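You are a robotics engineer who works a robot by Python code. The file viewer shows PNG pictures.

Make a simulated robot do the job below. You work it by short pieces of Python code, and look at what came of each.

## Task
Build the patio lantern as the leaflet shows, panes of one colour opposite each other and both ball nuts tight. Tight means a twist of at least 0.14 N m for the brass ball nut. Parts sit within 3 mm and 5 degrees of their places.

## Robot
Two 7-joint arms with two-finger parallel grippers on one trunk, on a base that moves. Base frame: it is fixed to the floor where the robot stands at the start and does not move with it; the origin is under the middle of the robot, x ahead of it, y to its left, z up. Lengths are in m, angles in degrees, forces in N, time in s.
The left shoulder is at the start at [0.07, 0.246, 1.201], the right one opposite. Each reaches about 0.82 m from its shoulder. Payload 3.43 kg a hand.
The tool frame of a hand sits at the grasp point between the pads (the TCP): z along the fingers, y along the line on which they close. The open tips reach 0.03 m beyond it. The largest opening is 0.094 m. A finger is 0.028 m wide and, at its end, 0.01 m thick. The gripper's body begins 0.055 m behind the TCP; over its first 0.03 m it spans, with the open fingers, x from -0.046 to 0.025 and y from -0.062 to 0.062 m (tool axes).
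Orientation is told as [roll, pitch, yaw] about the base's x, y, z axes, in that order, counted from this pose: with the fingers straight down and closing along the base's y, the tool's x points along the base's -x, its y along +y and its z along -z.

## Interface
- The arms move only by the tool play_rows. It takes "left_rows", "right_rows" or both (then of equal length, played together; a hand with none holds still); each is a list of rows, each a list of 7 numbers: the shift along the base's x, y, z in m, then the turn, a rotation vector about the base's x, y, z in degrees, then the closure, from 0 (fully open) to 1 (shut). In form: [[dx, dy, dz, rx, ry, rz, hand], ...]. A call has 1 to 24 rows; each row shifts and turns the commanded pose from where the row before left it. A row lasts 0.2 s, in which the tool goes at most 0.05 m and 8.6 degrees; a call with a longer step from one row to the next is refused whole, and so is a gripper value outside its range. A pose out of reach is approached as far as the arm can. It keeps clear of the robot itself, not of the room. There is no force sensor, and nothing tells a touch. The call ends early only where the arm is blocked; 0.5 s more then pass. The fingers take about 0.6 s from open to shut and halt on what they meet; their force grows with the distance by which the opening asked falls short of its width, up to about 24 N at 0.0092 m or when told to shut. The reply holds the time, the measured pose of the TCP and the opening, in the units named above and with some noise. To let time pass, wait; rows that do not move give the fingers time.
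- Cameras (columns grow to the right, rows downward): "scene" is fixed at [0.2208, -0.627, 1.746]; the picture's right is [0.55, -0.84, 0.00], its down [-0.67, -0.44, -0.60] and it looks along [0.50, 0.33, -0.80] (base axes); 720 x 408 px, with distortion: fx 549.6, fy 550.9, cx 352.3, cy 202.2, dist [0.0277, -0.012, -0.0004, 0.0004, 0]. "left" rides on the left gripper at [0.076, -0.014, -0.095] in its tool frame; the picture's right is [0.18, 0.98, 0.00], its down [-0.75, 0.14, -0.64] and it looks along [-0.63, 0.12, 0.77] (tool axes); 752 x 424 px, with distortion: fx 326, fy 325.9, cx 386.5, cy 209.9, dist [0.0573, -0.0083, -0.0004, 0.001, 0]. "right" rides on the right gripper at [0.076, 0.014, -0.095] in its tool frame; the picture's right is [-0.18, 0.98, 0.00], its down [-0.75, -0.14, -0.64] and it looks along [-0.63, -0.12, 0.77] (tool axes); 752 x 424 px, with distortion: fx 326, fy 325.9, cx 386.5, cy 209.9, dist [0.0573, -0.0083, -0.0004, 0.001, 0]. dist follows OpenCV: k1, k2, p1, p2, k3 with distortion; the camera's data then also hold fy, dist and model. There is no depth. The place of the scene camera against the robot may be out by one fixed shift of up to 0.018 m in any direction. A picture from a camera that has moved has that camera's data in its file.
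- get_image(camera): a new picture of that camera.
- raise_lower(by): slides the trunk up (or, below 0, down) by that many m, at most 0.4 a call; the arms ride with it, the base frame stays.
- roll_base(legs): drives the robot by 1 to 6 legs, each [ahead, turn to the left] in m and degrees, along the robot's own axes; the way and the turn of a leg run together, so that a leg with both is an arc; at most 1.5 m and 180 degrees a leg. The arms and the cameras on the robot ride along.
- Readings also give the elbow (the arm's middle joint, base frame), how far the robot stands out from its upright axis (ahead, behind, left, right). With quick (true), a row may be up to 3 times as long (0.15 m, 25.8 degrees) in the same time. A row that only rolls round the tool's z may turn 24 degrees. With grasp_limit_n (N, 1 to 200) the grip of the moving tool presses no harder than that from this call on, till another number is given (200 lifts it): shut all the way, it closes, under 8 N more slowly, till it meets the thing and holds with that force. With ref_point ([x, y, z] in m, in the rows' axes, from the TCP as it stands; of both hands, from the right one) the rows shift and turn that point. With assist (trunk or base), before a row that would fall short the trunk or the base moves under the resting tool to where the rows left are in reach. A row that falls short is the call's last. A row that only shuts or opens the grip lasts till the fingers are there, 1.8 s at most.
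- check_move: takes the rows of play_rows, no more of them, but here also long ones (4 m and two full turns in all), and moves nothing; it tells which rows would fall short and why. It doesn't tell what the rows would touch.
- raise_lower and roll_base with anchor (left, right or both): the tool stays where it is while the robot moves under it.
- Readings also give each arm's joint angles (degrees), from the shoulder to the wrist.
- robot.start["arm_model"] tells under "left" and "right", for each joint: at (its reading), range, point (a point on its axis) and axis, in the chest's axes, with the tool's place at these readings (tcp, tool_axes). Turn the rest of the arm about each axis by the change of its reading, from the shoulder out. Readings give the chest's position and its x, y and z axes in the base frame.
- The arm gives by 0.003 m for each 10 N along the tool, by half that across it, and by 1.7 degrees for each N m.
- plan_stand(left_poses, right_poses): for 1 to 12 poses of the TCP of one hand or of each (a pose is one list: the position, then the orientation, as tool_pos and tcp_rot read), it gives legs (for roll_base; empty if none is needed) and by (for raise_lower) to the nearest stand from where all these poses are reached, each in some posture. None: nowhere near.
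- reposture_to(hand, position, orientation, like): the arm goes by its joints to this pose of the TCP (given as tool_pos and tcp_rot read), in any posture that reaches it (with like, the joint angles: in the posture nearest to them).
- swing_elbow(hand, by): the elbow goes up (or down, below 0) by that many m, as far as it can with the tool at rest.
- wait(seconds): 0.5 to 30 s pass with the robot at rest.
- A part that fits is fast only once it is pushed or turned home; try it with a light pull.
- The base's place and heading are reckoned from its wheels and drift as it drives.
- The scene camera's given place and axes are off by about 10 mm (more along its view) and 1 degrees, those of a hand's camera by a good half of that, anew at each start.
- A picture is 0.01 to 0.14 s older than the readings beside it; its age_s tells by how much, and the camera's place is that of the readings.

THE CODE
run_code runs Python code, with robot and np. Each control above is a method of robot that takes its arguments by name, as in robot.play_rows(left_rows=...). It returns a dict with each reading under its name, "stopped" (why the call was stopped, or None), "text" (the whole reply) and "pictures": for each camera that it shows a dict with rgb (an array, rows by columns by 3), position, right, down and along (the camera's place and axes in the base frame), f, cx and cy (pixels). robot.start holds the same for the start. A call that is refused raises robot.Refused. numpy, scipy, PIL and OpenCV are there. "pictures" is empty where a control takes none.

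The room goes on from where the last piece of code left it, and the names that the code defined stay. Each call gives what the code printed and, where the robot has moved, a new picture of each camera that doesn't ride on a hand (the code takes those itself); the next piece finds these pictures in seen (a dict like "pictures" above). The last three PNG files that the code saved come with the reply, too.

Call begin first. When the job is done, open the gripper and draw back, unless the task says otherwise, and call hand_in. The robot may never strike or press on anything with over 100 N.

Request:
begin()

```text
The code runs in /workdir/runs/start0.
t: 0.0
left_tool_pos: [0.5269, -0.0396, 1.1932]
left_tcp_rot: [0.0, 0.0, -0.1]
left_opening: 0.094
left_joint angles: [142.3, -13.7, 35.3, 60.6, 18.0, -97.4, 67.5]
left_elbow: [0.2606, 0.1647, 1.407]
right_tool_pos: [0.347, -0.3882, 1.196]
right_tcp_rot: [0.0, 0.0, 0.0]
right_opening: 0.094
right_joint angles: [161.5, 89.5, 52.0, 120.6, 34.9, 163.9, 141.5]
right_elbow: [0.0983, -0.5378, 1.2208]
trunk travel left (down, up): [-0.781, 0.059]
robot x, y, heading: [-0.002, -0.0028, 0.1]
stands out: [0.584, 0.272, 0.312, 0.601]
chest position: [-0.0001, -0.0005, 1.2018]
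chest axes: [[1.0, 0.0, -0.0001], [0.0, 1.0, 0.0002], [0.0001, -0.0002, 1.0]]
at 0 s; pictures: scene
```

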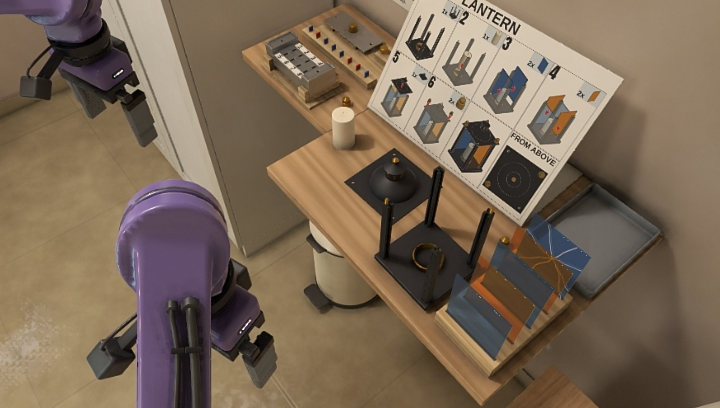

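```python
from PIL import Image
import cv2, json
print(robot.start.keys())
print(json.dumps(robot.start['arm_model'],default=str))
def save(p,name,scale=1,crop=None):
    im=Image.fromarray(p['rgb'])
    if crop: im=im.crop(crop)
    if scale!=1: im=im.resize((int(im.width*scale),int(im.height*scale)),Image.LANCZOS)
    im.save(name)
s=robot.get_image(camera='scene')
print(s['text'])
p=s['pictures']['scene']
print({k:v for k,v in p.items() if k!='rgb'})
save(p,'s.png',3,(230,0,690,408))
l=robot.get_image(camera='left')['pictures']['left']; save(l,'l.png',1.5)
r=robot.get_image(camera='right')['pictures']['right']; save(r,'r.png',1.5)
```

```text
dict_keys(['stopped', 'text', 't', 'left_tool_pos', 'left_tcp_rot', 'left_opening', 'left_joint angles', 'left_elbow', 'right_tool_pos', 'right_tcp_rot', 'right_opening', 'right_joint angles', 'right_elbow', 'trunk travel left (down, up)', 'robot x, y, heading', 'stands out', 'chest position', 'chest axes', 'pictures', 'arm_model'])
{"left": {"at": [142.28, -13.73, 35.31, 60.63, 17.96, -97.44, 67.47], "range": [[-66.0, 170.0], [-23.0, 147.0], [-147.0, 147.0], [2.0, 144.0], [-164.0, 164.0], [-164.0, 164.0], [-172.0, 172.0]], "point": [[0.0699, 0.1773, 0.0], [0.0699, 0.2465, 0.0], [0.1215, 0.2259, 0.0668], [0.2586, 0.1612, 0.2045], [0.3493, 0.0984, 0.2169], [0.5269, -0.0394, 0.1822], [0.527, -0.0394, 0.1272]], "axis": [[0.0, -1.0, 0.0002], [-0.7911, 0.0001, 0.6117], [-0.5943, 0.2372, -0.7685], [0.5757, 0.7927, -0.2005], [-0.7809, 0.6058, 0.1526], [-0.8001, -0.3316, 0.4999], [-0.0004, 0.0002, 1.0]], "slides": [false, false, false, false, false, false, false], "tcp": [0.527, -0.0394, -0.0078], "tool_axes": [[-1.0, 0.0, -0.0004], [0.0, 1.0, -0.0003], [0.0004, -0.0002, -1.0]]}, "right": {"at": [161.51, 89.47, 51.99, 120.6, 34.91, 163.87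, 141.54], "range": [[-66.0, 170.0], [-23.0, 147.0], [-147.0, 147.0], [2.0, 144.0], [-164.0, 164.0], [-164.0, 164.0], [-172.0, 172.0]], "point": [[0.0699, -0.1768, 0.0001], [0.0699, -0.246, 0.0001], [0.0701, -0.3329, 0.0009], [0.0954, -0.5353, 0.0191], [0.1848, -0.5056, 0.078], [0.3477, -0.3884, 0.1851], [0.3477, -0.3884, 0.1301]], "axis": [[0.0, -1.0, 0.0002], [0.9484, -0.0001, -0.3171], [0.0029, -1.0, 0.009], [-0.552, 0.0059, 0.8338], [0.7163, 0.5154, 0.4705], [0.5386, 0.6783, -0.4998], [0.0004, 0.0001, -1.0]], "slides": [false, false, false, false, false, false, false], "tcp": [0.3478, -0.3883, -0.0049], "tool_axes": [[-1.0, -0.0002, -0.0004], [-0.0002, 1.0, 0.0001], [0.0004, 0.0001, -1.0]]}}
taken
{'position': array([ 0.2208, -0.627 ,  1.746 ]), 'right': array([ 0.5488, -0.836 ,  0.    ]), 'down': array([-0.671 , -0.4405, -0.5964]), 'along': array([ 0.4986,  0.3273, -0.8027]), 'f': 549.6, 'cx': 352.3, 'cy': 202.2, 'fy': 550.9, 'dist': array([ 0.0277, -0.012 , -0.0004,  0.0004,  0.    ]), 'model': 'radial', 'age_s': 0.06}
at 0 s; pictures: s.png, l.png, r.png
```

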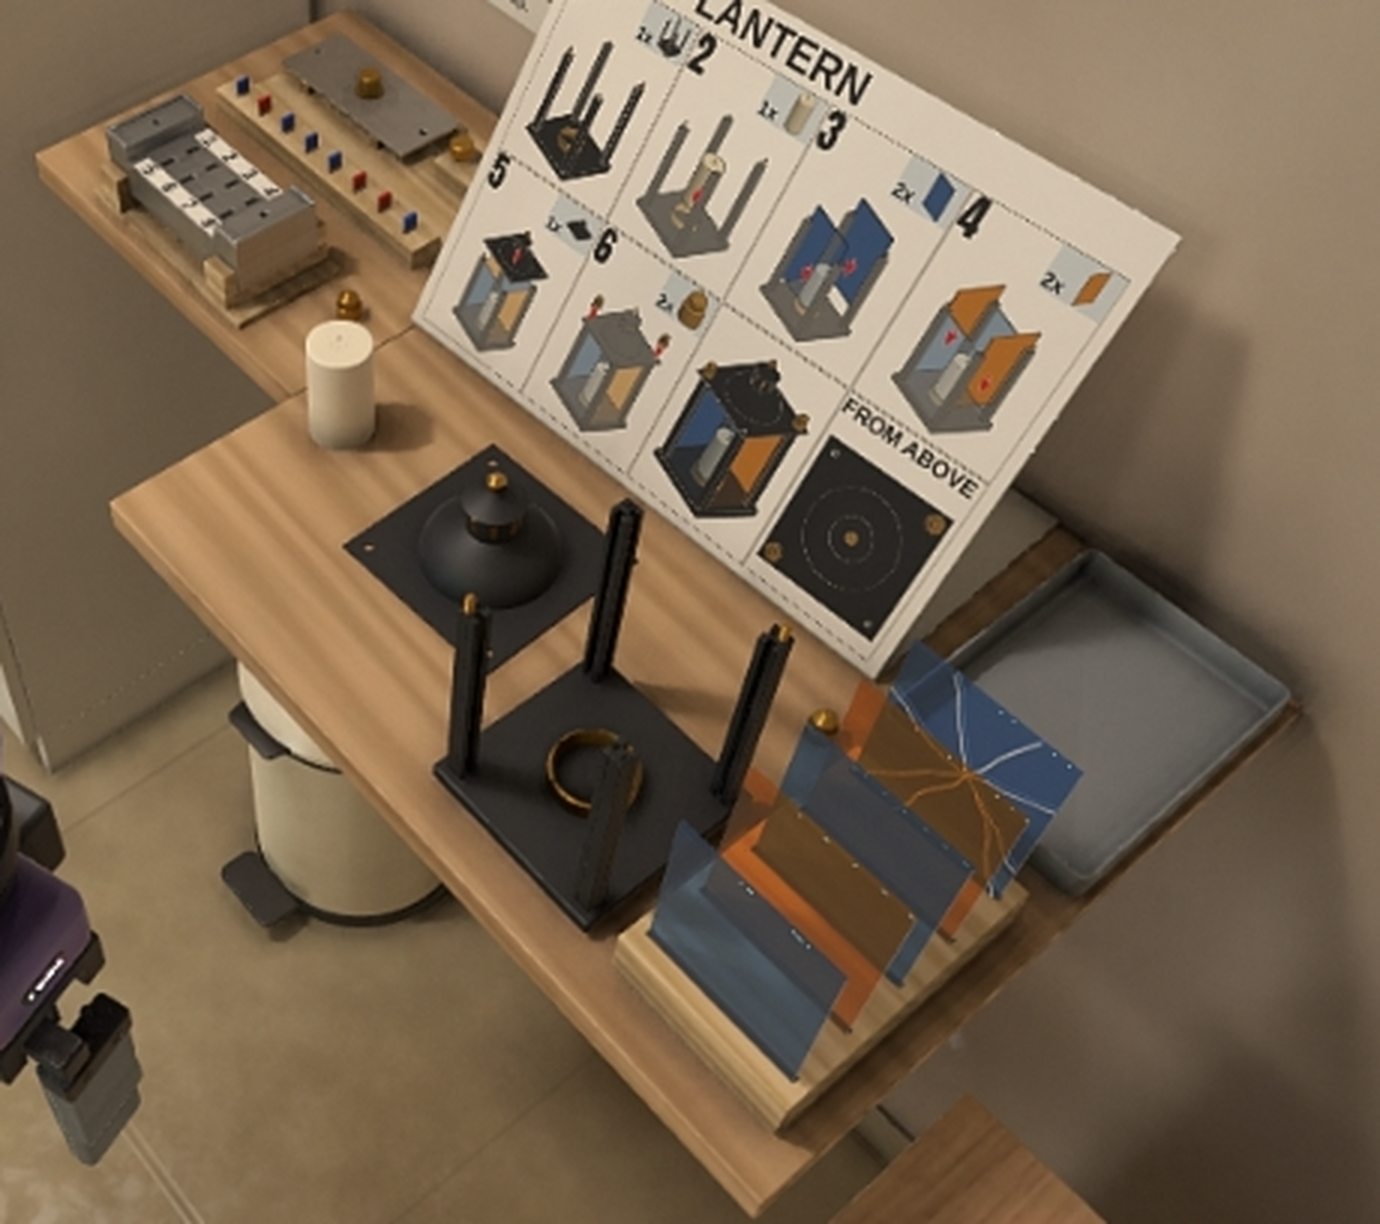

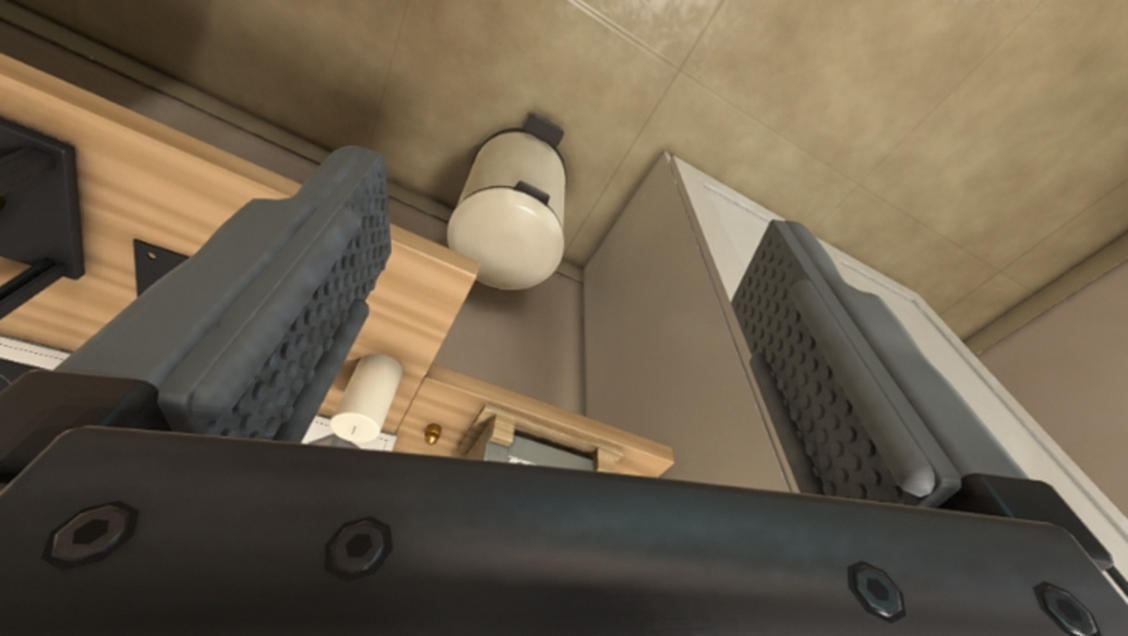

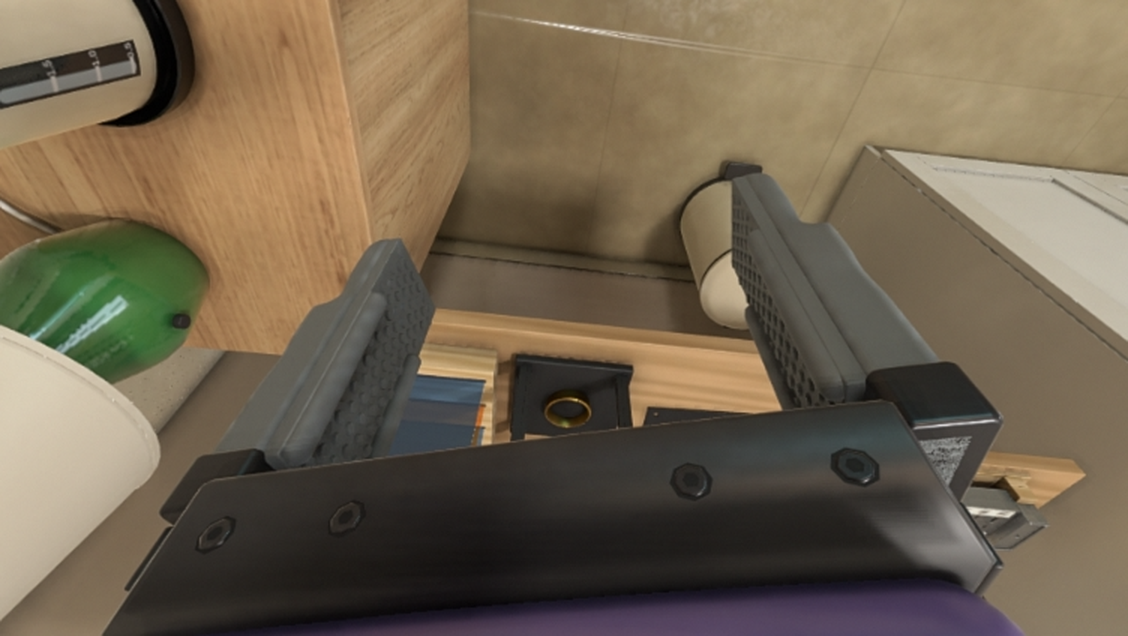

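```python
from scipy.spatial.transform import Rotation as Rot
np.set_printoptions(precision=4,suppress=True,linewidth=160)
def K(p): return np.array([[p['f'],0,p['cx']],[0,p.get('fy',p['f']),p['cy']],[0,0,1.]])
def Rc(p): return np.stack([p['right'],p['down'],p['along']],1)
def ray(p,u,v):
    x=cv2.undistortPoints(np.array([[[u,v]]],float),K(p),np.array(p['dist']))[0,0]
    d=Rc(p)@np.array([x[0],x[1],1]); return np.array(p['position']),d/np.linalg.norm(d)
def proj(p,X):
    X=np.atleast_2d(np.array(X,float)); c=(X-p['position'])@np.linalg.inv(Rc(p)).T
    uv,_=cv2.projectPoints(c,np.zeros(3),np.zeros(3),K(p),np.array(p['dist'])); return uv[:,0]
def onz(p,u,v,z):
    o,d=ray(p,u,v); return o+d*(z-o[2])/d[2]
def tri(obs):
    A=np.zeros((3,3));b=np.zeros(3);R=[]
    for p,u,v in obs:
        o,d=ray(p,u,v);M=np.eye(3)-np.outer(d,d);A+=M;b+=M@o;R.append((o,M))
    X=np.linalg.solve(A,b); return X,np.array([np.linalg.norm(M@(X-o)) for o,M in R])
S0=p;L0=l;R0=r
def sc(x,y): return (230+x/3,y/3)
print('corner',tri([(S0,*sc(110,503)),(L0,478/1.5,263/1.5)]))
print('candle top',tri([(S0,*sc(340,343)),(L0,355/1.5,428/1.5)]))
print('nut',tri([(S0,*sc(348,300)),(L0,433/1.5,432/1.5)]))
print('ring',tri([(S0,*sc(594,770)),(R0,568/1.5,408/1.5)]))
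print('roof hole',tri([(S0,*sc(369,548)),(R0,657/1.5,415/1.5)]))
```

```text
corner (array([ 0.7165, -0.0987,  0.9122]), array([0.0002, 0.0002]))
candle top (array([ 0.8547, -0.1905,  1.0007]), array([0.0046, 0.0046]))
nut (array([ 0.946 , -0.1349,  0.9348]), array([0.002, 0.002]))
ring (array([ 0.7024, -0.4668,  0.9294]), array([0.0004, 0.0004]))
roof hole (array([ 0.6787, -0.3422,  1.0107]), array([0.04, 0.04]))
at 0 s; pictures: none, as the robot has not moved
```

```python
for n,(x,y,z) in dict(tabL=(110,503,.912),tabR=(755,1195,.912),tabFarR=(1300,700,.912),leafL=(413,320,.912),leafR=(878,678,.912),roof1=(343,547,.915),roof2=(493,444,.915),roof3=(490,678,.915),base1=(434,768,.924),base2=(588,918,.924),
  post1=(462,772,.924),post2=(598,680,.924),post3=(724,800,.924),post4=(590,905,.924),nut1=(348,305,.92),nut2=(823,722,.92),candle=(342,428,.912),rack1=(615,940,.935),rack2=(785,1105,.935),rack3=(1028,895,.935),pane1a=(652,935,.935),pane1b=(797,1078,.935)).items():
    print(n,onz(S0,*sc(x,y),z))
def vert(p,u,v,xy):
    o,d=ray(p,u,v); t=np.dot(np.array(xy)-o[:2],d[:2])/np.dot(d[:2],d[:2]); return o+t*d
print(vert(S0,*sc(470,597),onz(S0,*sc(462,772),.924)[:2]))
print(vert(S0,*sc(683,820),onz(S0,*sc(652,935),.935)[:2]))
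save(S0,'s.png',4,(360,0,640,240))
```

```text
tabL [ 0.7168 -0.0984  0.912 ]
tabR [ 0.5409 -0.6473  0.912 ]
tabFarR [ 0.9877 -0.7933  0.912 ]
leafL [ 0.9722 -0.1735  0.912 ]
leafR [ 0.8644 -0.5767  0.912 ]
roof1 [ 0.7685 -0.249   0.915 ]
roof2 [ 0.8982 -0.2844  0.915 ]
roof3 [ 0.7329 -0.3804  0.915 ]
base1 [ 0.6556 -0.388   0.924 ]
base2 [ 0.6213 -0.508   0.924 ]
post1 [ 0.6622 -0.403   0.924 ]
post2 [ 0.7618 -0.438   0.924 ]
post3 [ 0.7285 -0.5374  0.924 ]
post4 [ 0.6287 -0.5052  0.924 ]
nut1 [ 0.9523 -0.1305  0.92  ]
nut2 [ 0.811  -0.5625  0.92  ]
candle [ 0.8566 -0.1893  0.912 ]
rack1 [ 0.6126 -0.5277  0.935 ]
rack2 [ 0.5806 -0.6403  0.935 ]
rack3 [ 0.7586 -0.701   0.935 ]
pane1a [ 0.626  -0.5428  0.935 ]
pane1b [ 0.5966 -0.6396  0.935 ]
[ 0.6605 -0.3996  1.0913]
[ 0.6256 -0.5405  1.0575]
at 0 s; pictures: s.png
```

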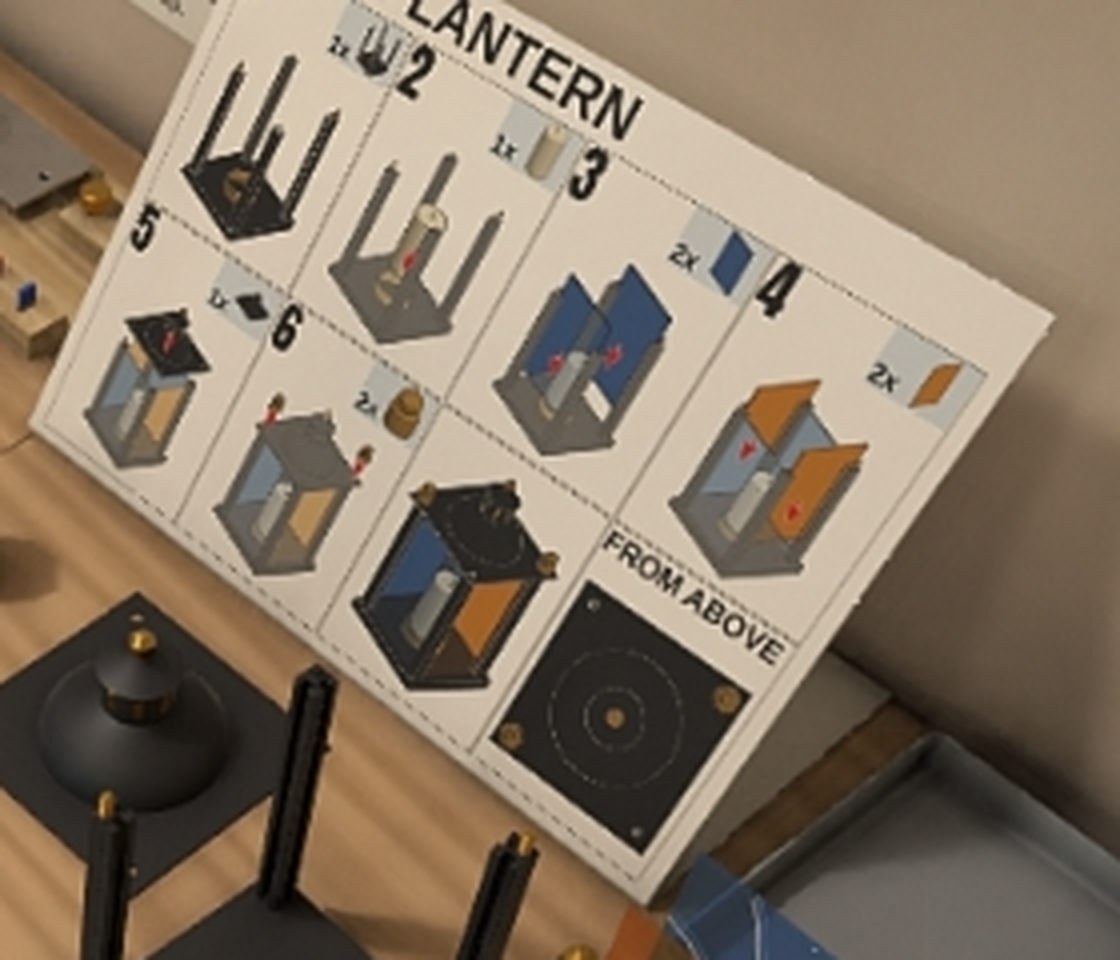

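```python
for n,(x,y) in dict(c1=(470,160),c2=(470,0),wall1=(438,237),wall2=(688,265),cab1=(870,147),cab2=(1128,170),bin=(742,163)).items(): print(n,onz(R0,x/1.5,y/1.5,0))
for n,(x,y) in dict(cab1=(668,152),corner=(583,285),cab2=(965,345),bin=(545,117),wall=(100,80)).items(): print('L',n,onz(L0,x/1.5,y/1.5,0))
for z in (.7,.75,.8,.85,.9): print(z,onz(S0,553,367,z),onz(R0,340/1.5,0,z),onz(R0,368/1.5,250/1.5,z),onz(R0,150/1.5,345/1.5,z),onz(R0,160/1.5,450/1.5,z))
T0=np.diag([-1.,1,-1])
def R_of(rpy): return Rot.from_euler('xyz',rpy,degrees=True).as_matrix()@T0
def rpy_of(R): return Rot.from_matrix(R@T0.T).as_euler('xyz',degrees=True)
print(robot.plan_stand(right_poses=[[0.695,-0.47,1.25,0,0,-18],[0.81,-0.56,0.93,0,0,-18],[0.61,-0.59,1.05,0,0,-18]],left_poses=[[0.857,-0.19,0.97,0,0,-18],[0.95,-0.13,0.93,0,0,-18],[0.695,-0.47,1.2,0,0,-18]])['text'])
```

```text
c1 [ 0.7418 -0.7609  0.    ]
c2 [ 0.3997 -0.6416  0.    ]
wall1 [ 0.9526 -0.9339  0.    ]
wall2 [ 1.1938 -0.1954  0.    ]
cab1 [0.9086 0.2838 0.    ]
cab2 [1.1098 0.9413 0.    ]
bin [ 0.8869 -0.0397  0.    ]
L cab1 [0.9111 0.273  0.    ]
L corner [1.3854 0.1334 0.    ]
L cab2 [1.3997 1.5002 0.    ]
L bin [ 0.8817 -0.0624  0.    ]
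L wall [ 1.0099 -1.1039  0.    ]
0.7 [ 0.7524 -0.7415  0.7   ] [ 0.3085 -0.624   0.7   ] [ 0.5859 -0.7333  0.7   ] [ 0.6928 -1.1503  0.7   ] [ 0.9449 -1.332   0.7   ]
0.75 [ 0.727 -0.736  0.75 ] [ 0.3054 -0.6028  0.75  ] [ 0.5593 -0.7029  0.75  ] [ 0.6571 -1.0845  0.75  ] [ 0.8879 -1.2509  0.75  ]
0.8 [ 0.7016 -0.7306  0.8   ] [ 0.3023 -0.5815  0.8   ] [ 0.5327 -0.6724  0.8   ] [ 0.6215 -1.0187  0.8   ] [ 0.8309 -1.1697  0.8   ]
0.85 [ 0.6762 -0.7251  0.85  ] [ 0.2991 -0.5603  0.85  ] [ 0.5061 -0.6419  0.85  ] [ 0.5859 -0.953   0.85  ] [ 0.7739 -1.0886  0.85  ]
0.9 [ 0.6508 -0.7196  0.9   ] [ 0.296 -0.539  0.9  ] [ 0.4796 -0.6114  0.9   ] [ 0.5502 -0.8872  0.9   ] [ 0.717  -1.0074  0.9   ]
legs: [[0.0, -31.0], [0.4373, 0.0], [0.0, 1.0]]
by: 0.0
at 0 s; pictures: scene
```

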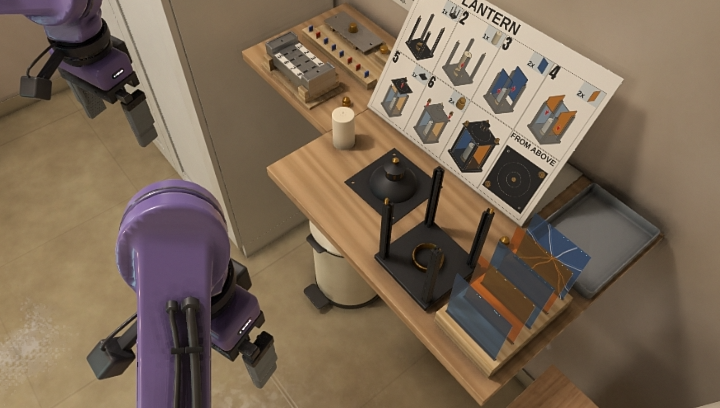

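```python
import time
ST={'last':robot.start}
GRIP={'left':0.0,'right':0.0}
def rd():
    r=robot.wait(seconds=0.5); ST['last']=r; return r
def pose(h,r=None):
    r=r or ST['last']; return np.array(r[h+'_tool_pos'],float),R_of(r[h+'_tcp_rot'])
CMD={h:pose(h) for h in ('left','right')}
def mkrows(p0,Ra,p1,Rb,g,step=0.03,astep=7.0):
    d=np.array(p1)-p0; rv=Rot.from_matrix(Rb@Ra.T).as_rotvec(degrees=True)
    n=max(1,int(np.ceil(max(np.linalg.norm(d)/step,np.linalg.norm(rv)/astep)-1e-9)))
    return [list(map(float,[*(d/n),*(rv/n),g]))]*n
def play(h,rows,**kw):
    r=None
    for i in range(0,len(rows),24):
        r=robot.play_rows(**{h+'_rows':rows[i:i+24]},**kw); ST['last']=r
        if r['stopped']:
            print('STOPPED',r['stopped']); CMD[h]=pose(h); return r
        p,Rm=CMD[h]
        for w in rows[i:i+24]:
            p=p+np.array(w[:3]); Rm=Rot.from_rotvec(w[3:6],degrees=True).as_matrix()@Rm
        CMD[h]=(p,Rm)
    GRIP[h]=rows[-1][6]
    return r
def show(h):
    r=ST['last']; print(h,'t',r['t'],'pos',r[h+'_tool_pos'],'rot',r[h+'_tcp_rot'],'open',r[h+'_opening'],'q',r[h+'_joint angles'],'elb',r[h+'_elbow'])
def go(h,p=None,rpy=None,Rm=None,g=None,step=0.03,astep=7.0,v=True,**kw):
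    p0,Ra=CMD[h]
    Rb=Rm if Rm is not None else (R_of(rpy) if rpy is not None else Ra)
    r=play(h,mkrows(p0,Ra,p0 if p is None else p,Rb,GRIP[h] if g is None else g,step,astep),**kw)
    if v: show(h)
    return r
def chk(h,p=None,rpy=None,Rm=None):
    p0,Ra=CMD[h]
    Rb=Rm if Rm is not None else (R_of(rpy) if rpy is not None else Ra)
    rows=mkrows(p0,Ra,p0 if p is None else p,Rb,GRIP[h],0.1,20)
    print(robot.check_move(**{h+'_rows':rows})['text'])
def pic(c):
    r=robot.get_image(camera=c); return r['pictures'][c]
def savr(p,name,scale=1.5):
    im=Image.fromarray(p['rgb'][::-1,::-1]); im.resize((int(im.width*scale),int(im.height*scale)),Image.LANCZOS).save(name)
chk('right',rpy=[0,-30,-70])
r=robot.get_image(camera='right'); print(r.keys(), r['pictures']['right'].keys())
```

```text
right hand would fall short: row 2, 3, 4 (row 2: joint 6, 7 at its end (1 is at the shoulder); short by 0.001 m and 4.0 degrees; the last pose is in reach with the trunk moved by -0.1 m; with assist the robot looks for a place from which the rows are in reach)
dict_keys(['stopped', 'text', 'taken', 'pictures']) dict_keys(['position', 'right', 'down', 'along', 'f', 'cx', 'cy', 'fy', 'dist', 'model', 'age_s', 'rgb'])
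at 0 s; pictures: scene
```

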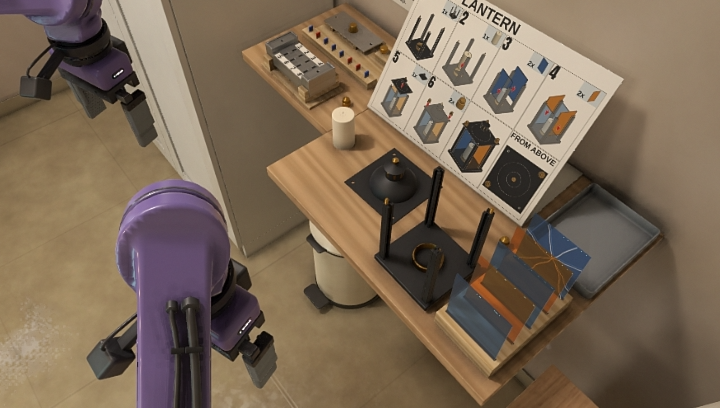

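```python
from scipy.optimize import least_squares
AM=robot.start['arm_model']
def fk(h,q,full=False):
    m=AM[h]; Rm=np.eye(3); t=np.zeros(3); pts=[]
    for i in range(7):
        a=np.array(m['axis'][i]); a=a/np.linalg.norm(a); pt=np.array(m['point'][i])
        pts.append(Rm@pt+t)
        Ri=Rot.from_rotvec(a*np.radians(q[i]-m['at'][i])).as_matrix()
        t=t+Rm@(pt-Ri@pt); Rm=Rm@Ri
    P=Rm@np.array(m['tcp'])+t; A=Rm@np.array(m['tool_axes']).T
    return (P,A,pts) if full else (P,A)
def ik(h,P,A,q0,w=1e-3):
    rg=np.array(AM[h]['range'])
    def f(q):
        p,a=fk(h,q); return np.r_[(p-P)*100,Rot.from_matrix(a@A.T).as_rotvec()*30,(q-q0)*w]
    s=least_squares(f,np.clip(q0,rg[:,0]+1,rg[:,1]-1),bounds=(rg[:,0],rg[:,1]),max_nfev=60)
    return s.x,np.linalg.norm(s.fun[:6])
for yaw in (-20,-30,-45): chk('right',p=[0.38,-0.39,1.19],rpy=[0,0,yaw])
print(onz(R0,190/1.5,60/1.5,.72),onz(R0,205/1.5,290/1.5,.72))
```

```text
every row is in reach
every row is in reach
right hand would fall short: row 3 (row 3: joint 6, 7 at its end (1 is at the shoulder); short by 0.008 m and 14.0 degrees; another posture of the arm reaches the last pose; with assist the robot looks for a place from which the rows are in reach)
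[ 0.3308 -0.792   0.72  ] [ 0.5978 -0.9748  0.72  ]
at 0 s; pictures: scene
```

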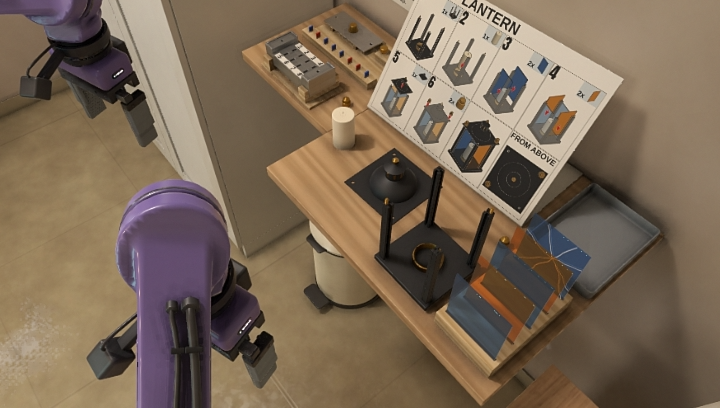

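```python
r=robot.raise_lower(by=0.05); ST['last']=r; print(r['text'])
CMD={h:pose(h) for h in ('left','right')}
go('right',p=[0.38,-0.39,1.22],rpy=[0,0,-30])
R1=pic('right'); savr(R1,'r.png')
print(ST['last']['text'])
```

```text
t: 1.3
left_tool_pos: [0.5277, -0.0395, 1.2432]
left_tcp_rot: [0.1, 0.0, -0.1]
left_opening: 0.094
left_joint angles: [142.2, -13.8, 35.2, 60.7, 18.0, -97.3, 67.4]
left_elbow: [0.258, 0.1634, 1.4536]
right_tool_pos: [0.3482, -0.3896, 1.245]
right_tcp_rot: [0.1, 0.0, 0.0]
right_opening: 0.094
right_joint angles: [162.5, 89.6, 50.9, 120.7, 35.1, 163.6, 141.8]
right_elbow: [0.097, -0.5344, 1.269]
trunk travel left (down, up): [-0.831, 0.009]
robot x, y, heading: [-0.002, -0.0028, 0.1]
stands out: [0.585, 0.272, 0.312, 0.602]
chest position: [0.0004, 0.0004, 1.2511]
chest axes: [[1.0, 0.0, -0.0003], [0.0, 1.0, 0.0005], [0.0003, -0.0005, 1.0]]
right t 2.7 pos [0.3704, -0.3901, 1.2294] rot [-0.1, 0.3, -21.7] open 0.094 q [151.3, 86.6, 57.6, 117.7, 44.4, 151.3, 172.6] elb [0.1027, -0.5328, 1.2768]
t: 2.7
left_tool_pos: [0.5276, -0.0408, 1.2427]
left_tcp_rot: [0.0, 0.0, -0.1]
left_opening: 0.094
left_joint angles: [142.4, -13.8, 35.4, 59.9, 18.4, -98.4, 67.8]
left_elbow: [0.2591, 0.1616, 1.4499]
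right_tool_pos: [0.3704, -0.3901, 1.2294]
right_tcp_rot: [-0.1, 0.3, -21.7]
right_opening: 0.094
right_joint angles: [151.3, 86.6, 57.6, 117.7, 44.4, 151.3, 172.6]
right_elbow: [0.1027, -0.5328, 1.2768]
right hand out of reach, approached as far as the arm can: row 4 (row 4: joint 7 at its end (1 is at the shoulder); short by 0.003 m and 2.0 degrees)
right joints allow a turn about the tool's z of: [0.0, -340.0]
trunk travel left (down, up): [-0.831, 0.009]
robot x, y, heading: [-0.002, -0.0028, 0.1]
stands out: [0.584, 0.272, 0.312, 0.601]
chest position: [0.0007, -0.0006, 1.2472]
chest axes: [[1.0, 0.0, 0.0], [0.0, 1.0, 0.0002], [0.0, -0.0002, 1.0]]
at 3 s; pictures: scene, r.png
```

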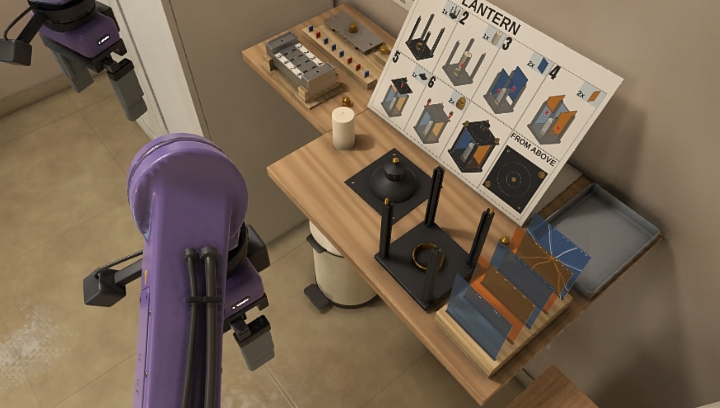

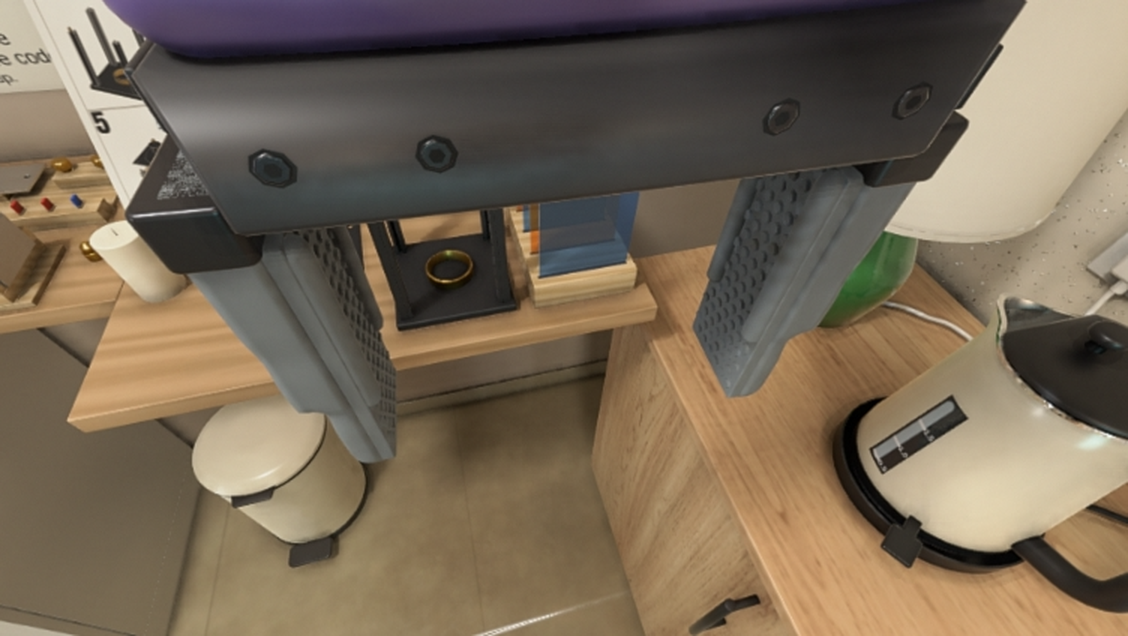

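```python
CMD['right']=pose('right')
def play(h,rows,**kw):
    r=None
    for i in range(0,len(rows),24):
        r=robot.play_rows(**{h+'_rows':rows[i:i+24]},**kw); ST['last']=r; GRIP[h]=rows[i:i+24][-1][6]
        if r['stopped'] or 'out of reach' in r['text'] or 'short by' in r['text']:
            print('STOPPED',r['stopped'],[t for t in r['text'].split('\n') if 'reach' in t or 'short' in t or 'block' in t]); CMD[h]=pose(h)
            raise RuntimeError('move stopped')
        p,Rm=CMD[h]
        for w in rows[i:i+24]:
            p=p+np.array(w[:3]); Rm=Rot.from_rotvec(w[3:6],degrees=True).as_matrix()@Rm
        CMD[h]=(p,Rm)
    return r
def ur(x,y,s=1.5): return (751-((x+.5)/s-.5),423-((y+.5)/s-.5))
TH=-17.8; Rt=Rot.from_euler('z',TH,degrees=True).as_matrix()
def W(u,v,z): return Rt@np.array([u,v,z])
def Tb(X): return np.array(X)@Rt
print('counter corner',Tb(tri([(S0,553,367),(R1,*ur(636,258))])[0]))
for z in (.75,.8): print(z,Tb(onz(R1,*ur(790,636),z)),Tb(onz(R1,*ur(835,440),z)),Tb(onz(R0,340/1.5,0,z)),Tb(onz(R0,205/1.5,290/1.5,z)))
print('shade',Tb(tri([(R0,160/1.5,450/1.5),(R1,*ur(900,235))])[0]))
print('kettle scale',Tb(tri([(R0,50/1.5,70/1.5),(R1,*ur(925,432))])[0]))
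rng=np.random.default_rng(0)
def sols(h,P,A,n=25):
    rg=np.array(AM[h]['range']); out=[]
    for i in range(n):
        q,e=ik(h,P,A,rng.uniform(rg[:,0],rg[:,1]),w=1e-5)
        if e<0.05: out.append(q)
    return out
for q in sorted(sols('right',np.array([0.42,-0.2,-0.1]),R_of([0,0,0])),key=lambda q:q[2]): print(q.round(0),fk('right',q,True)[2][3].round(2))
```

```text
counter corner [ 0.8636 -0.4856  0.8474]
0.75 [ 0.4129 -0.4873  0.75  ] [ 0.5815 -0.6576  0.75  ] [ 0.475  -0.4805  0.75  ] [ 0.8412 -0.7205  0.75  ]
0.8 [ 0.4116 -0.4654  0.8   ] [ 0.5654 -0.6209  0.8   ] [ 0.4656 -0.4613  0.8   ] [ 0.7979 -0.6791  0.8   ]
shade [ 0.4734 -0.3508  1.2316]
kettle scale [ 0.5236 -0.6376  0.8924]
[ -64.  122. -103.  120.  -37. -112.   97.] [ 0.23 -0.48  0.07]
[169.   9.  12. 120.   2. -60.  36.] [ 0.15 -0.29  0.28]
[155.  40.  34. 120. -29. -80.  71.] [ 0.19 -0.42  0.2 ]
[150.  45.  39. 120. -31. -85.  76.] [ 0.2  -0.44  0.18]
[ 146.   48.   43.  120.   95.   89. -153.] [ 0.2  -0.45  0.16]
[134.  54.  57. 120. -36. -99.  88.] [ 0.22 -0.47  0.12]
[ 133.   55.   59.  120.  -36. -101.   89.] [ 0.22 -0.47  0.12]
[ 127.   56.   65.  120.  -37. -104.   91.] [ 0.22 -0.47  0.1 ]
[ 124.   57.   69.  120.   75.  107. -154.] [ 0.23 -0.47  0.09]
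[ 109.   59.   86.  120.   65.  117. -158.] [ 0.24 -0.48  0.05]
[ 103.   59.   92.  120.  -37. -121.  103.] [ 0.24 -0.48  0.04]
[  99.   59.   96.  120.   58.  123. -160.] [ 0.24 -0.48  0.03]
[  99.   59.   96.  120.  -36. -123.  105.] [ 0.24 -0.48  0.03]
[  89.   58.  106.  120.   50.  131. -164.] [ 0.25 -0.48  0.01]
[  88.   58.  108.  120.  -34. -132.  112.] [ 0.25 -0.48  0.  ]
[  75.   54.  122.  120.  -30. -145.  122.] [ 0.26 -0.47 -0.03]
[ 66.  50. 132. 120.  16. 162. 172.] [ 0.26 -0.45 -0.06]
[ 65.  50. 133. 120.  13. 164. 170.] [ 0.26 -0.45 -0.07]
at 3 s; pictures: none, as the robot has not moved
```

```python
chk('left',p=[0.42,0.22,1.2],rpy=[0,0,0])
go('left',p=[0.42,0.22,1.2],rpy=[0,0,0])
r=robot.reposture_to(hand='right',position=[0.40,-0.22,1.2],orientation=[0,0,0],like=[155,40,34,120,-29,-80,71]); ST['last']=r; print(r['text'])
CMD['right']=(np.array([0.40,-0.22,1.2]),R_of([0,0,0]))
```

```text
every row is in reach
left t 6.0 pos [0.4178, 0.2199, 1.2006] rot [0.0, 0.0, -0.1] open 0.094 q [169.8, 29.9, 21.3, 117.3, -11.5, -80.0, 56.1] elb [0.1435, 0.3792, 1.4936]
t: 11.3
left_tool_pos: [0.419, 0.2209, 1.1989]
left_tcp_rot: [0.0, 0.0, -0.1]
left_opening: 0.094
left_joint angles: [169.7, 29.9, 21.2, 117.3, -11.6, -79.9, 56.1]
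left_elbow: [0.1412, 0.3815, 1.4948]
right_tool_pos: [0.3997, -0.2201, 1.1994]
right_tcp_rot: [0.0, -0.1, 0.0]
right_opening: 0.094
right_joint angles: [160.6, 48.7, 37.2, 121.3, -22.5, -95.1, 76.8]
right_elbow: [0.1608, -0.4524, 1.4341]
trunk travel left (down, up): [-0.827, 0.013]
robot x, y, heading: [-0.002, -0.0028, 0.1]
stands out: [0.478, 0.272, 0.455, 0.531]
chest position: [0.0008, -0.0002, 1.2474]
chest axes: [[1.0, 0.0, 0.0], [0.0, 1.0, -0.0001], [0.0, 0.0001, 1.0]]
at 11 s; pictures: scene
```

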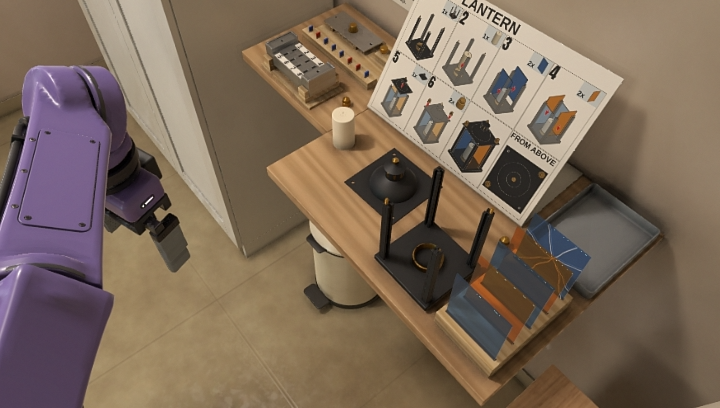

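```python
r=robot.roll_base(legs=[[0,-32.2],[0.36,0],[0,14.4]]); ST['last']=r; print(r['text'])
CMD={h:pose(h) for h in ('left','right')}
R2=pic('right'); savr(R2,'r.png'); L2=pic('left'); savr(L2,'l.png')
```

```text
t: 16.5
left_tool_pos: [0.7682, -0.1094, 1.2003]
left_tcp_rot: [0.0, 0.0, -18.0]
left_opening: 0.094
left_joint angles: [169.3, 30.7, 21.8, 117.3, -12.3, -80.4, 56.9]
left_elbow: [0.5602, 0.1308, 1.4938]
right_tool_pos: [0.6151, -0.5223, 1.2005]
right_tcp_rot: [0.0, -0.2, -18.1]
right_opening: 0.094
right_joint angles: [160.6, 48.6, 37.2, 121.2, -22.5, -95.0, 76.8]
right_elbow: [0.3149, -0.6695, 1.4335]
trunk travel left (down, up): [-0.827, 0.013]
robot x, y, heading: [0.3046, -0.1861, -17.9]
stands out: [0.478, 0.272, 0.46, 0.53]
chest position: [0.3025, -0.1897, 1.2474]
chest axes: [[0.9508, -0.3098, 0.0004], [0.3098, 0.9508, -0.0005], [-0.0003, 0.0006, 1.0]]
at 16 s; pictures: scene, r.png, l.png
```

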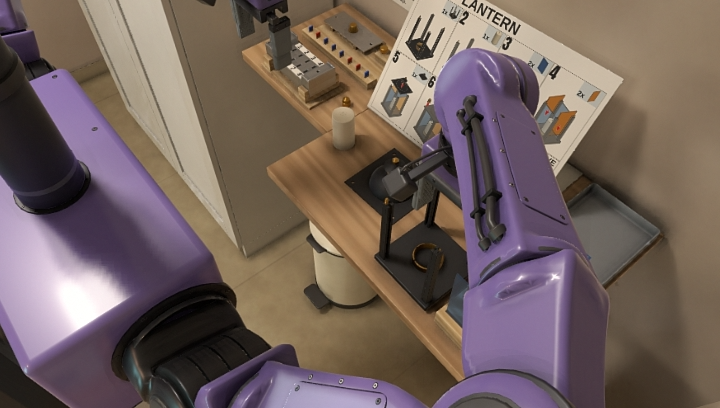

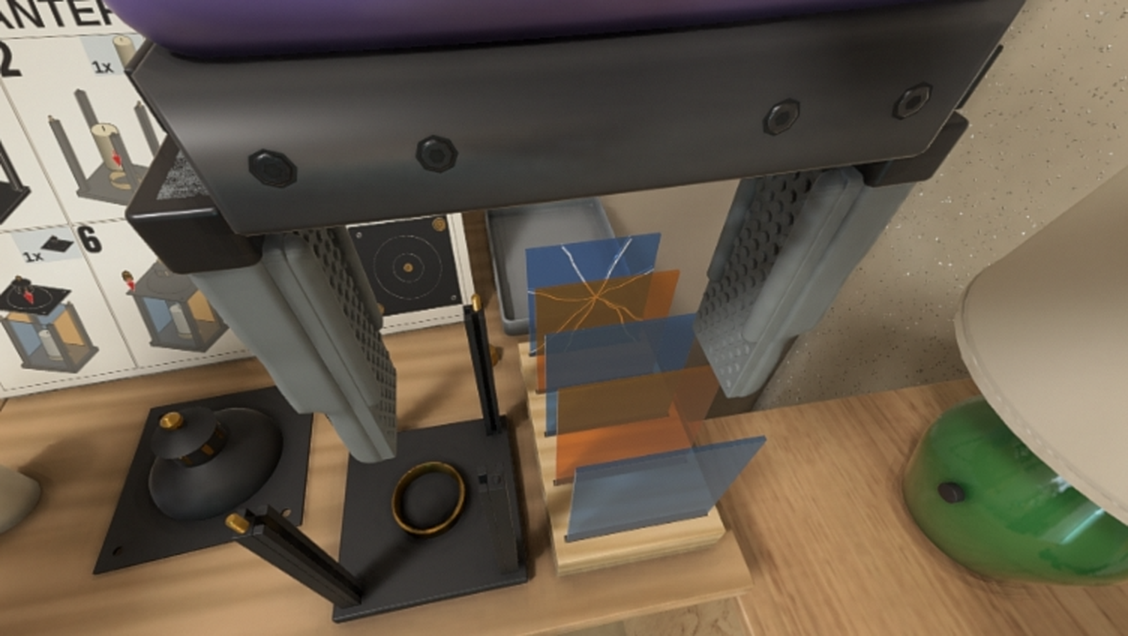

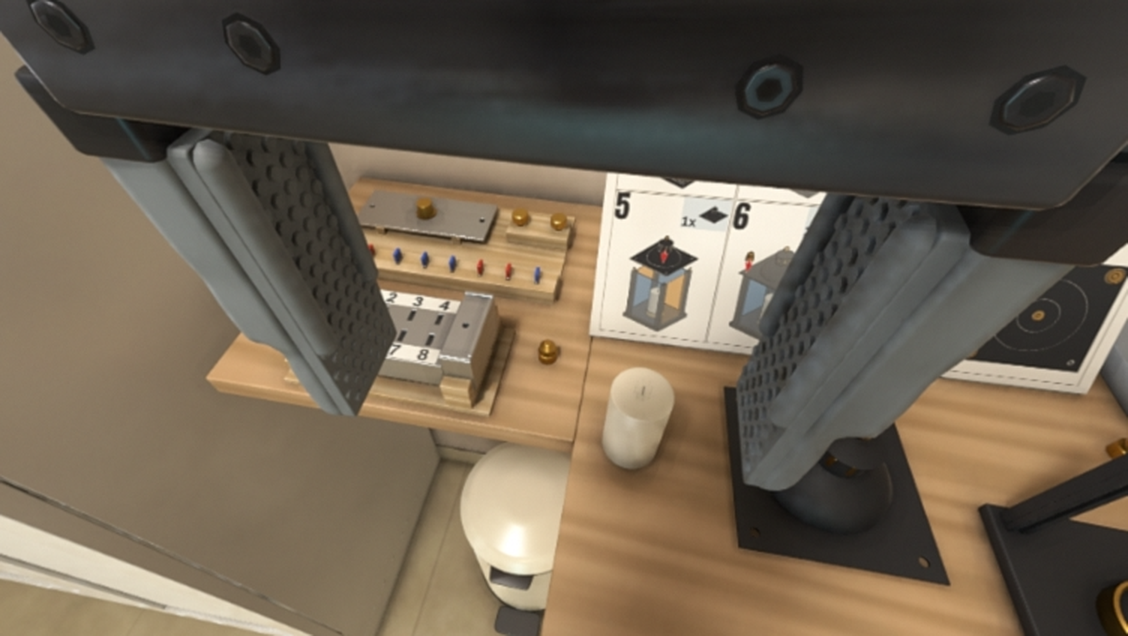

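```python
def RT(roll=0,pitch=0,yaw=0):
    # tilt in the hand's own (yawed) frame, then yaw, in table frame
    return Rt@Rot.from_euler('xyz',[roll,pitch,yaw],degrees=True).as_matrix()@T0
def showT(h):
    r=ST['last'];p,Rm=pose(h); print(h,'t',r['t'],'uvz',Tb(p),'rpy',rpy_of(Rt.T@Rm).round(1),'open',r[h+'_opening'],'q',r[h+'_joint angles'])
def goT(h,uvz=None,rpy=None,v=True,**kw):
    r=go(h,None if uvz is None else W(*uvz),Rm=None if rpy is None else RT(*rpy),v=False,**kw)
    if v: showT(h)
    return r
def chkT(h,uvz=None,rpy=None): chk(h,None if uvz is None else W(*uvz),Rm=None if rpy is None else RT(*rpy))
for i in range(4):
    p=pic('right'); r=rd(); print(p['position'],p['along'],r['right_tool_pos'],r['right_tcp_rot'],r['right_joint angles'])
print(robot.get_image(camera='right')['taken'])
print('shade',Tb(tri([(R2,*ur(958,320)),(R1,*ur(890,232))])[0]), Tb(tri([(R2,*ur(952,491)),(R0,181/1.5,321/1.5)])[0]))
goT('left',(0.72,0.2,1.2),(0,0,0))
goT('right',(0.72,-0.2,1.2),(0,0,0))
goT('right',(0.82,-0.12,1.2),(0,-50,0))
R3=pic('right'); savr(R3,'r.png',2)
```

```text
[ 0.5474 -0.484   1.2949] [ 0.5641 -0.3098 -0.7654] [0.6153, -0.5228, 1.2003] [0.0, -0.2, -18.1] [160.6, 48.6, 37.2, 121.2, -22.5, -95.0, 76.8]
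[ 0.5477 -0.4845  1.2947] [ 0.5639 -0.3096 -0.7656] [0.6154, -0.5228, 1.1992] [0.0, -0.1, -18.1] [160.6, 48.6, 37.2, 121.2, -22.5, -95.0, 76.8]
[ 0.5476 -0.4838  1.2937] [ 0.5649 -0.31   -0.7648] [0.6154, -0.5229, 1.1992] [0.0, -0.1, -18.1] [160.6, 48.6, 37.2, 121.2, -22.5, -95.0, 76.8]
[ 0.5476 -0.4839  1.2937] [ 0.565  -0.3099 -0.7648] [0.6154, -0.5228, 1.1992] [0.0, -0.1, -18.1] [160.6, 48.6, 37.2, 121.2, -22.5, -95.0, 76.8]

shade [ 1.2878 -1.5249  0.3076] [ 0.7608 -0.6393  0.8961]
left t 20.5 uvz [0.7208 0.1994 1.1986] rpy [ 0.   0.  -0.2] open 0.094 q [170.4, 66.4, 29.7, 126.3, -24.4, -110.4, 80.4]
right t 22.1 uvz [ 0.7193 -0.2011  1.1985] rpy [-0.   0.1  0.1] open 0.094 q [153.2, 33.7, 51.3, 120.8, -18.2, -87.1, 86.7]
right t 24.3 uvz [ 0.8208 -0.1207  1.1991] rpy [  0.2 -49.7  -0.3] open 0.094 q [153.6, 14.1, 52.0, 124.5, -81.4, -63.2, 125.6]
at 24 s; pictures: scene, r.png
```

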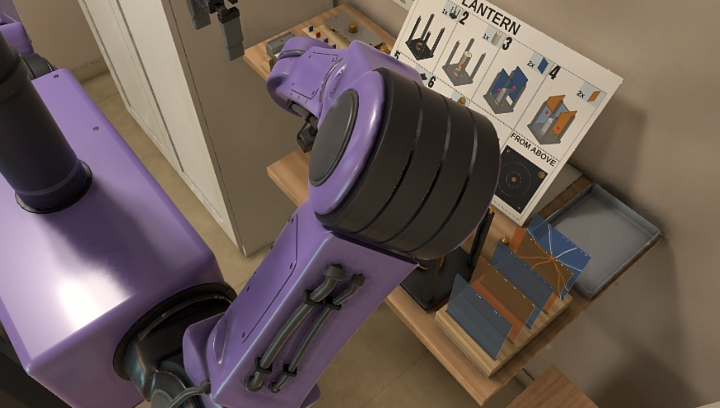

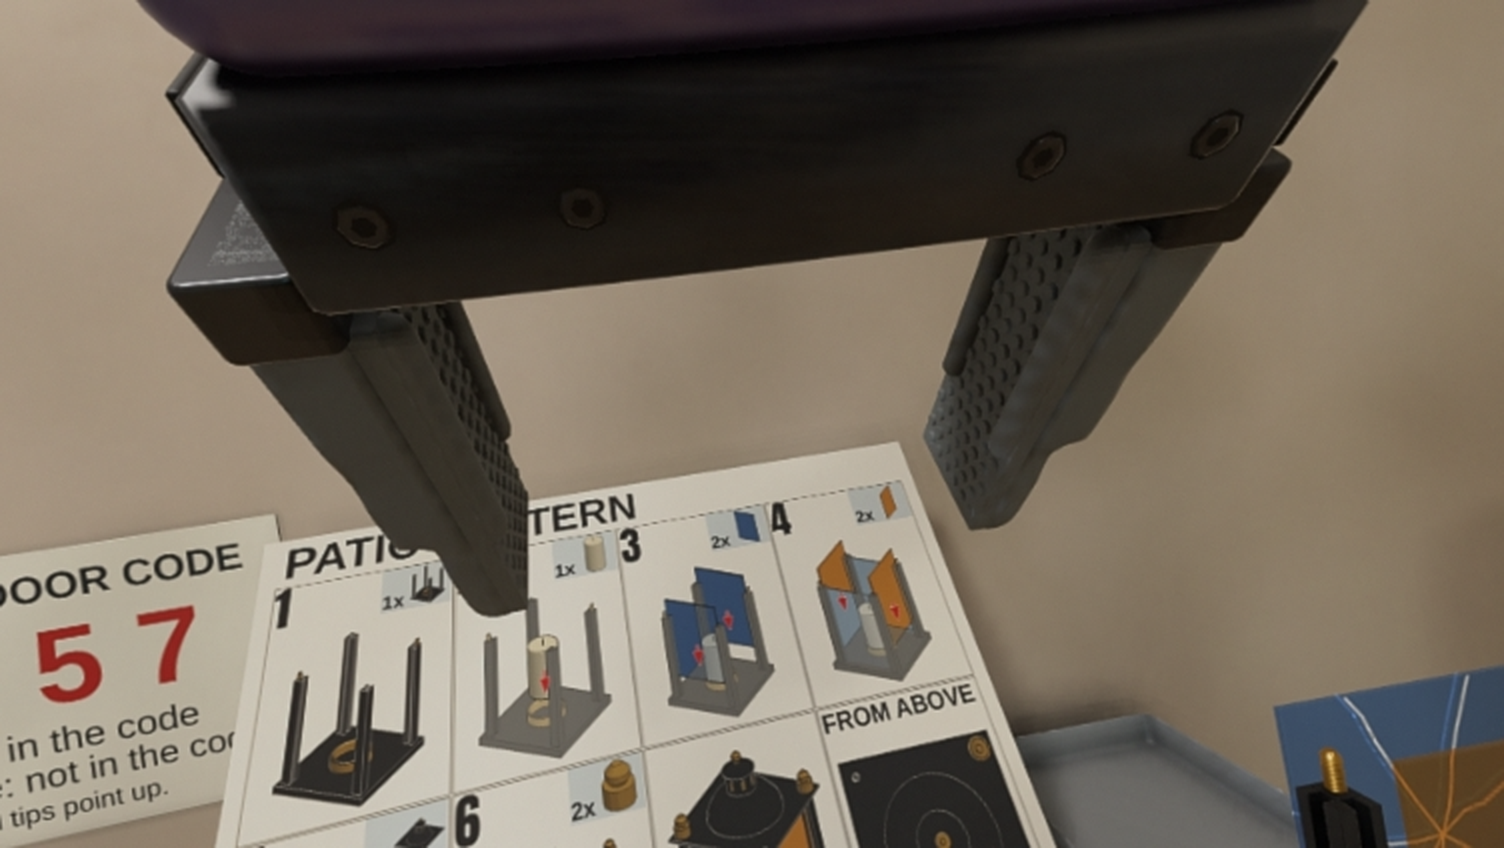

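```python
def ok(h,uvz,rpy,pr=True):
    p0,Ra=CMD[h]
    rows=mkrows(p0,Ra,W(*uvz),RT(*rpy),GRIP[h],0.04,10)
    if len(rows)>24: rows=mkrows(p0,Ra,W(*uvz),RT(*rpy),GRIP[h],0.1,20)
    t=robot.check_move(**{h+'_rows':rows})['text']
    if 'every row is in reach' not in t:
        if pr: print(uvz,rpy,t)
        return False
    return True
CAM0={}
def view(h,n=1):
    r=rd(); p=pic(h); p=dict(p); p['hand']=h; p['tool']=pose(h,r); p['cmd']=CMD[h]; p['q']=r[h+'_joint angles']; p['open']=r[h+'_opening']; p['chest']=(r['chest position'],r['chest axes'])
    return p
VR=[]
for uvz,rpy in [((0.86,-0.1,1.17),(0,-20,0)),((0.88,-0.17,1.17),(0,-10,0)),((0.88,-0.05,1.15),(0,0,0)),((0.82,-0.23,1.2),(0,10,0)),((0.82,-0.2,1.2),(15,0,0)),((0.82,-0.2,1.2),(-15,0,0)),((0.82,-0.23,1.2),(0,5,-40)),((0.82,-0.23,1.2),(0,5,-70))]:
    if ok('right',uvz,rpy):
        goT('right',uvz,rpy); VR.append(view('right'))
def sheet(ps,name,cols=2,rot=True):
    ims=[p['rgb'][::-1,::-1] if rot else p['rgb'] for p in ps]
    while len(ims)%cols: ims.append(np.zeros_like(ims[0]))
    Image.fromarray(np.vstack([np.hstack(ims[i:i+cols]) for i in range(0,len(ims),cols)])).save(name)
sheet(VR,'a.png'); savr(VR[0],'r.png',2)
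```

```text
right t 25.8 uvz [ 0.8601 -0.0996  1.1707] rpy [  0.2 -19.8  -0. ] open 0.094 q [135.5, 13.0, 56.9, 97.4, -45.0, -73.4, 91.2]
right t 27.5 uvz [ 0.8803 -0.1699  1.1681] rpy [  0.2 -10.2  -0.1] open 0.094 q [132.2, 21.7, 55.1, 93.0, -35.7, -82.3, 79.6]
right t 29.5 uvz [ 0.8794 -0.0501  1.1506] rpy [ 0.  -0.1 -0.1] open 0.094 q [121.7, -0.1, 60.2, 67.8, -20.6, -94.1, 83.2]
right t 31.9 uvz [ 0.8219 -0.232   1.1995] rpy [ 0.1 10.1  0. ] open 0.094 q [134.7, 30.8, 55.1, 93.6, -11.4, -106.8, 81.0]
right t 33.4 uvz [ 0.8194 -0.2014  1.1999] rpy [15.1  0.1 -0.1] open 0.094 q [132.8, 40.2, 61.0, 103.4, -24.5, -86.4, 76.6]
right t 35.5 uvz [ 0.821  -0.2013  1.1999] rpy [-15.    0.2  -0.3] open 0.094 q [139.6, 18.6, 52.9, 95.2, -18.6, -105.5, 88.8]
right t 37.8 uvz [ 0.8209 -0.2308  1.1995] rpy [  0.3   5.1 -39.9] open 0.094 q [144.5, 29.5, 45.0, 99.4, -13.4, -91.0, 110.5]
right t 39.8 uvz [ 0.8204 -0.2307  1.1988] rpy [  0.1   5.  -70.2] open 0.094 q [150.3, 26.1, 38.1, 101.3, -10.5, -83.5, 133.7]
at 40 s; pictures: scene, a.png, r.png
```

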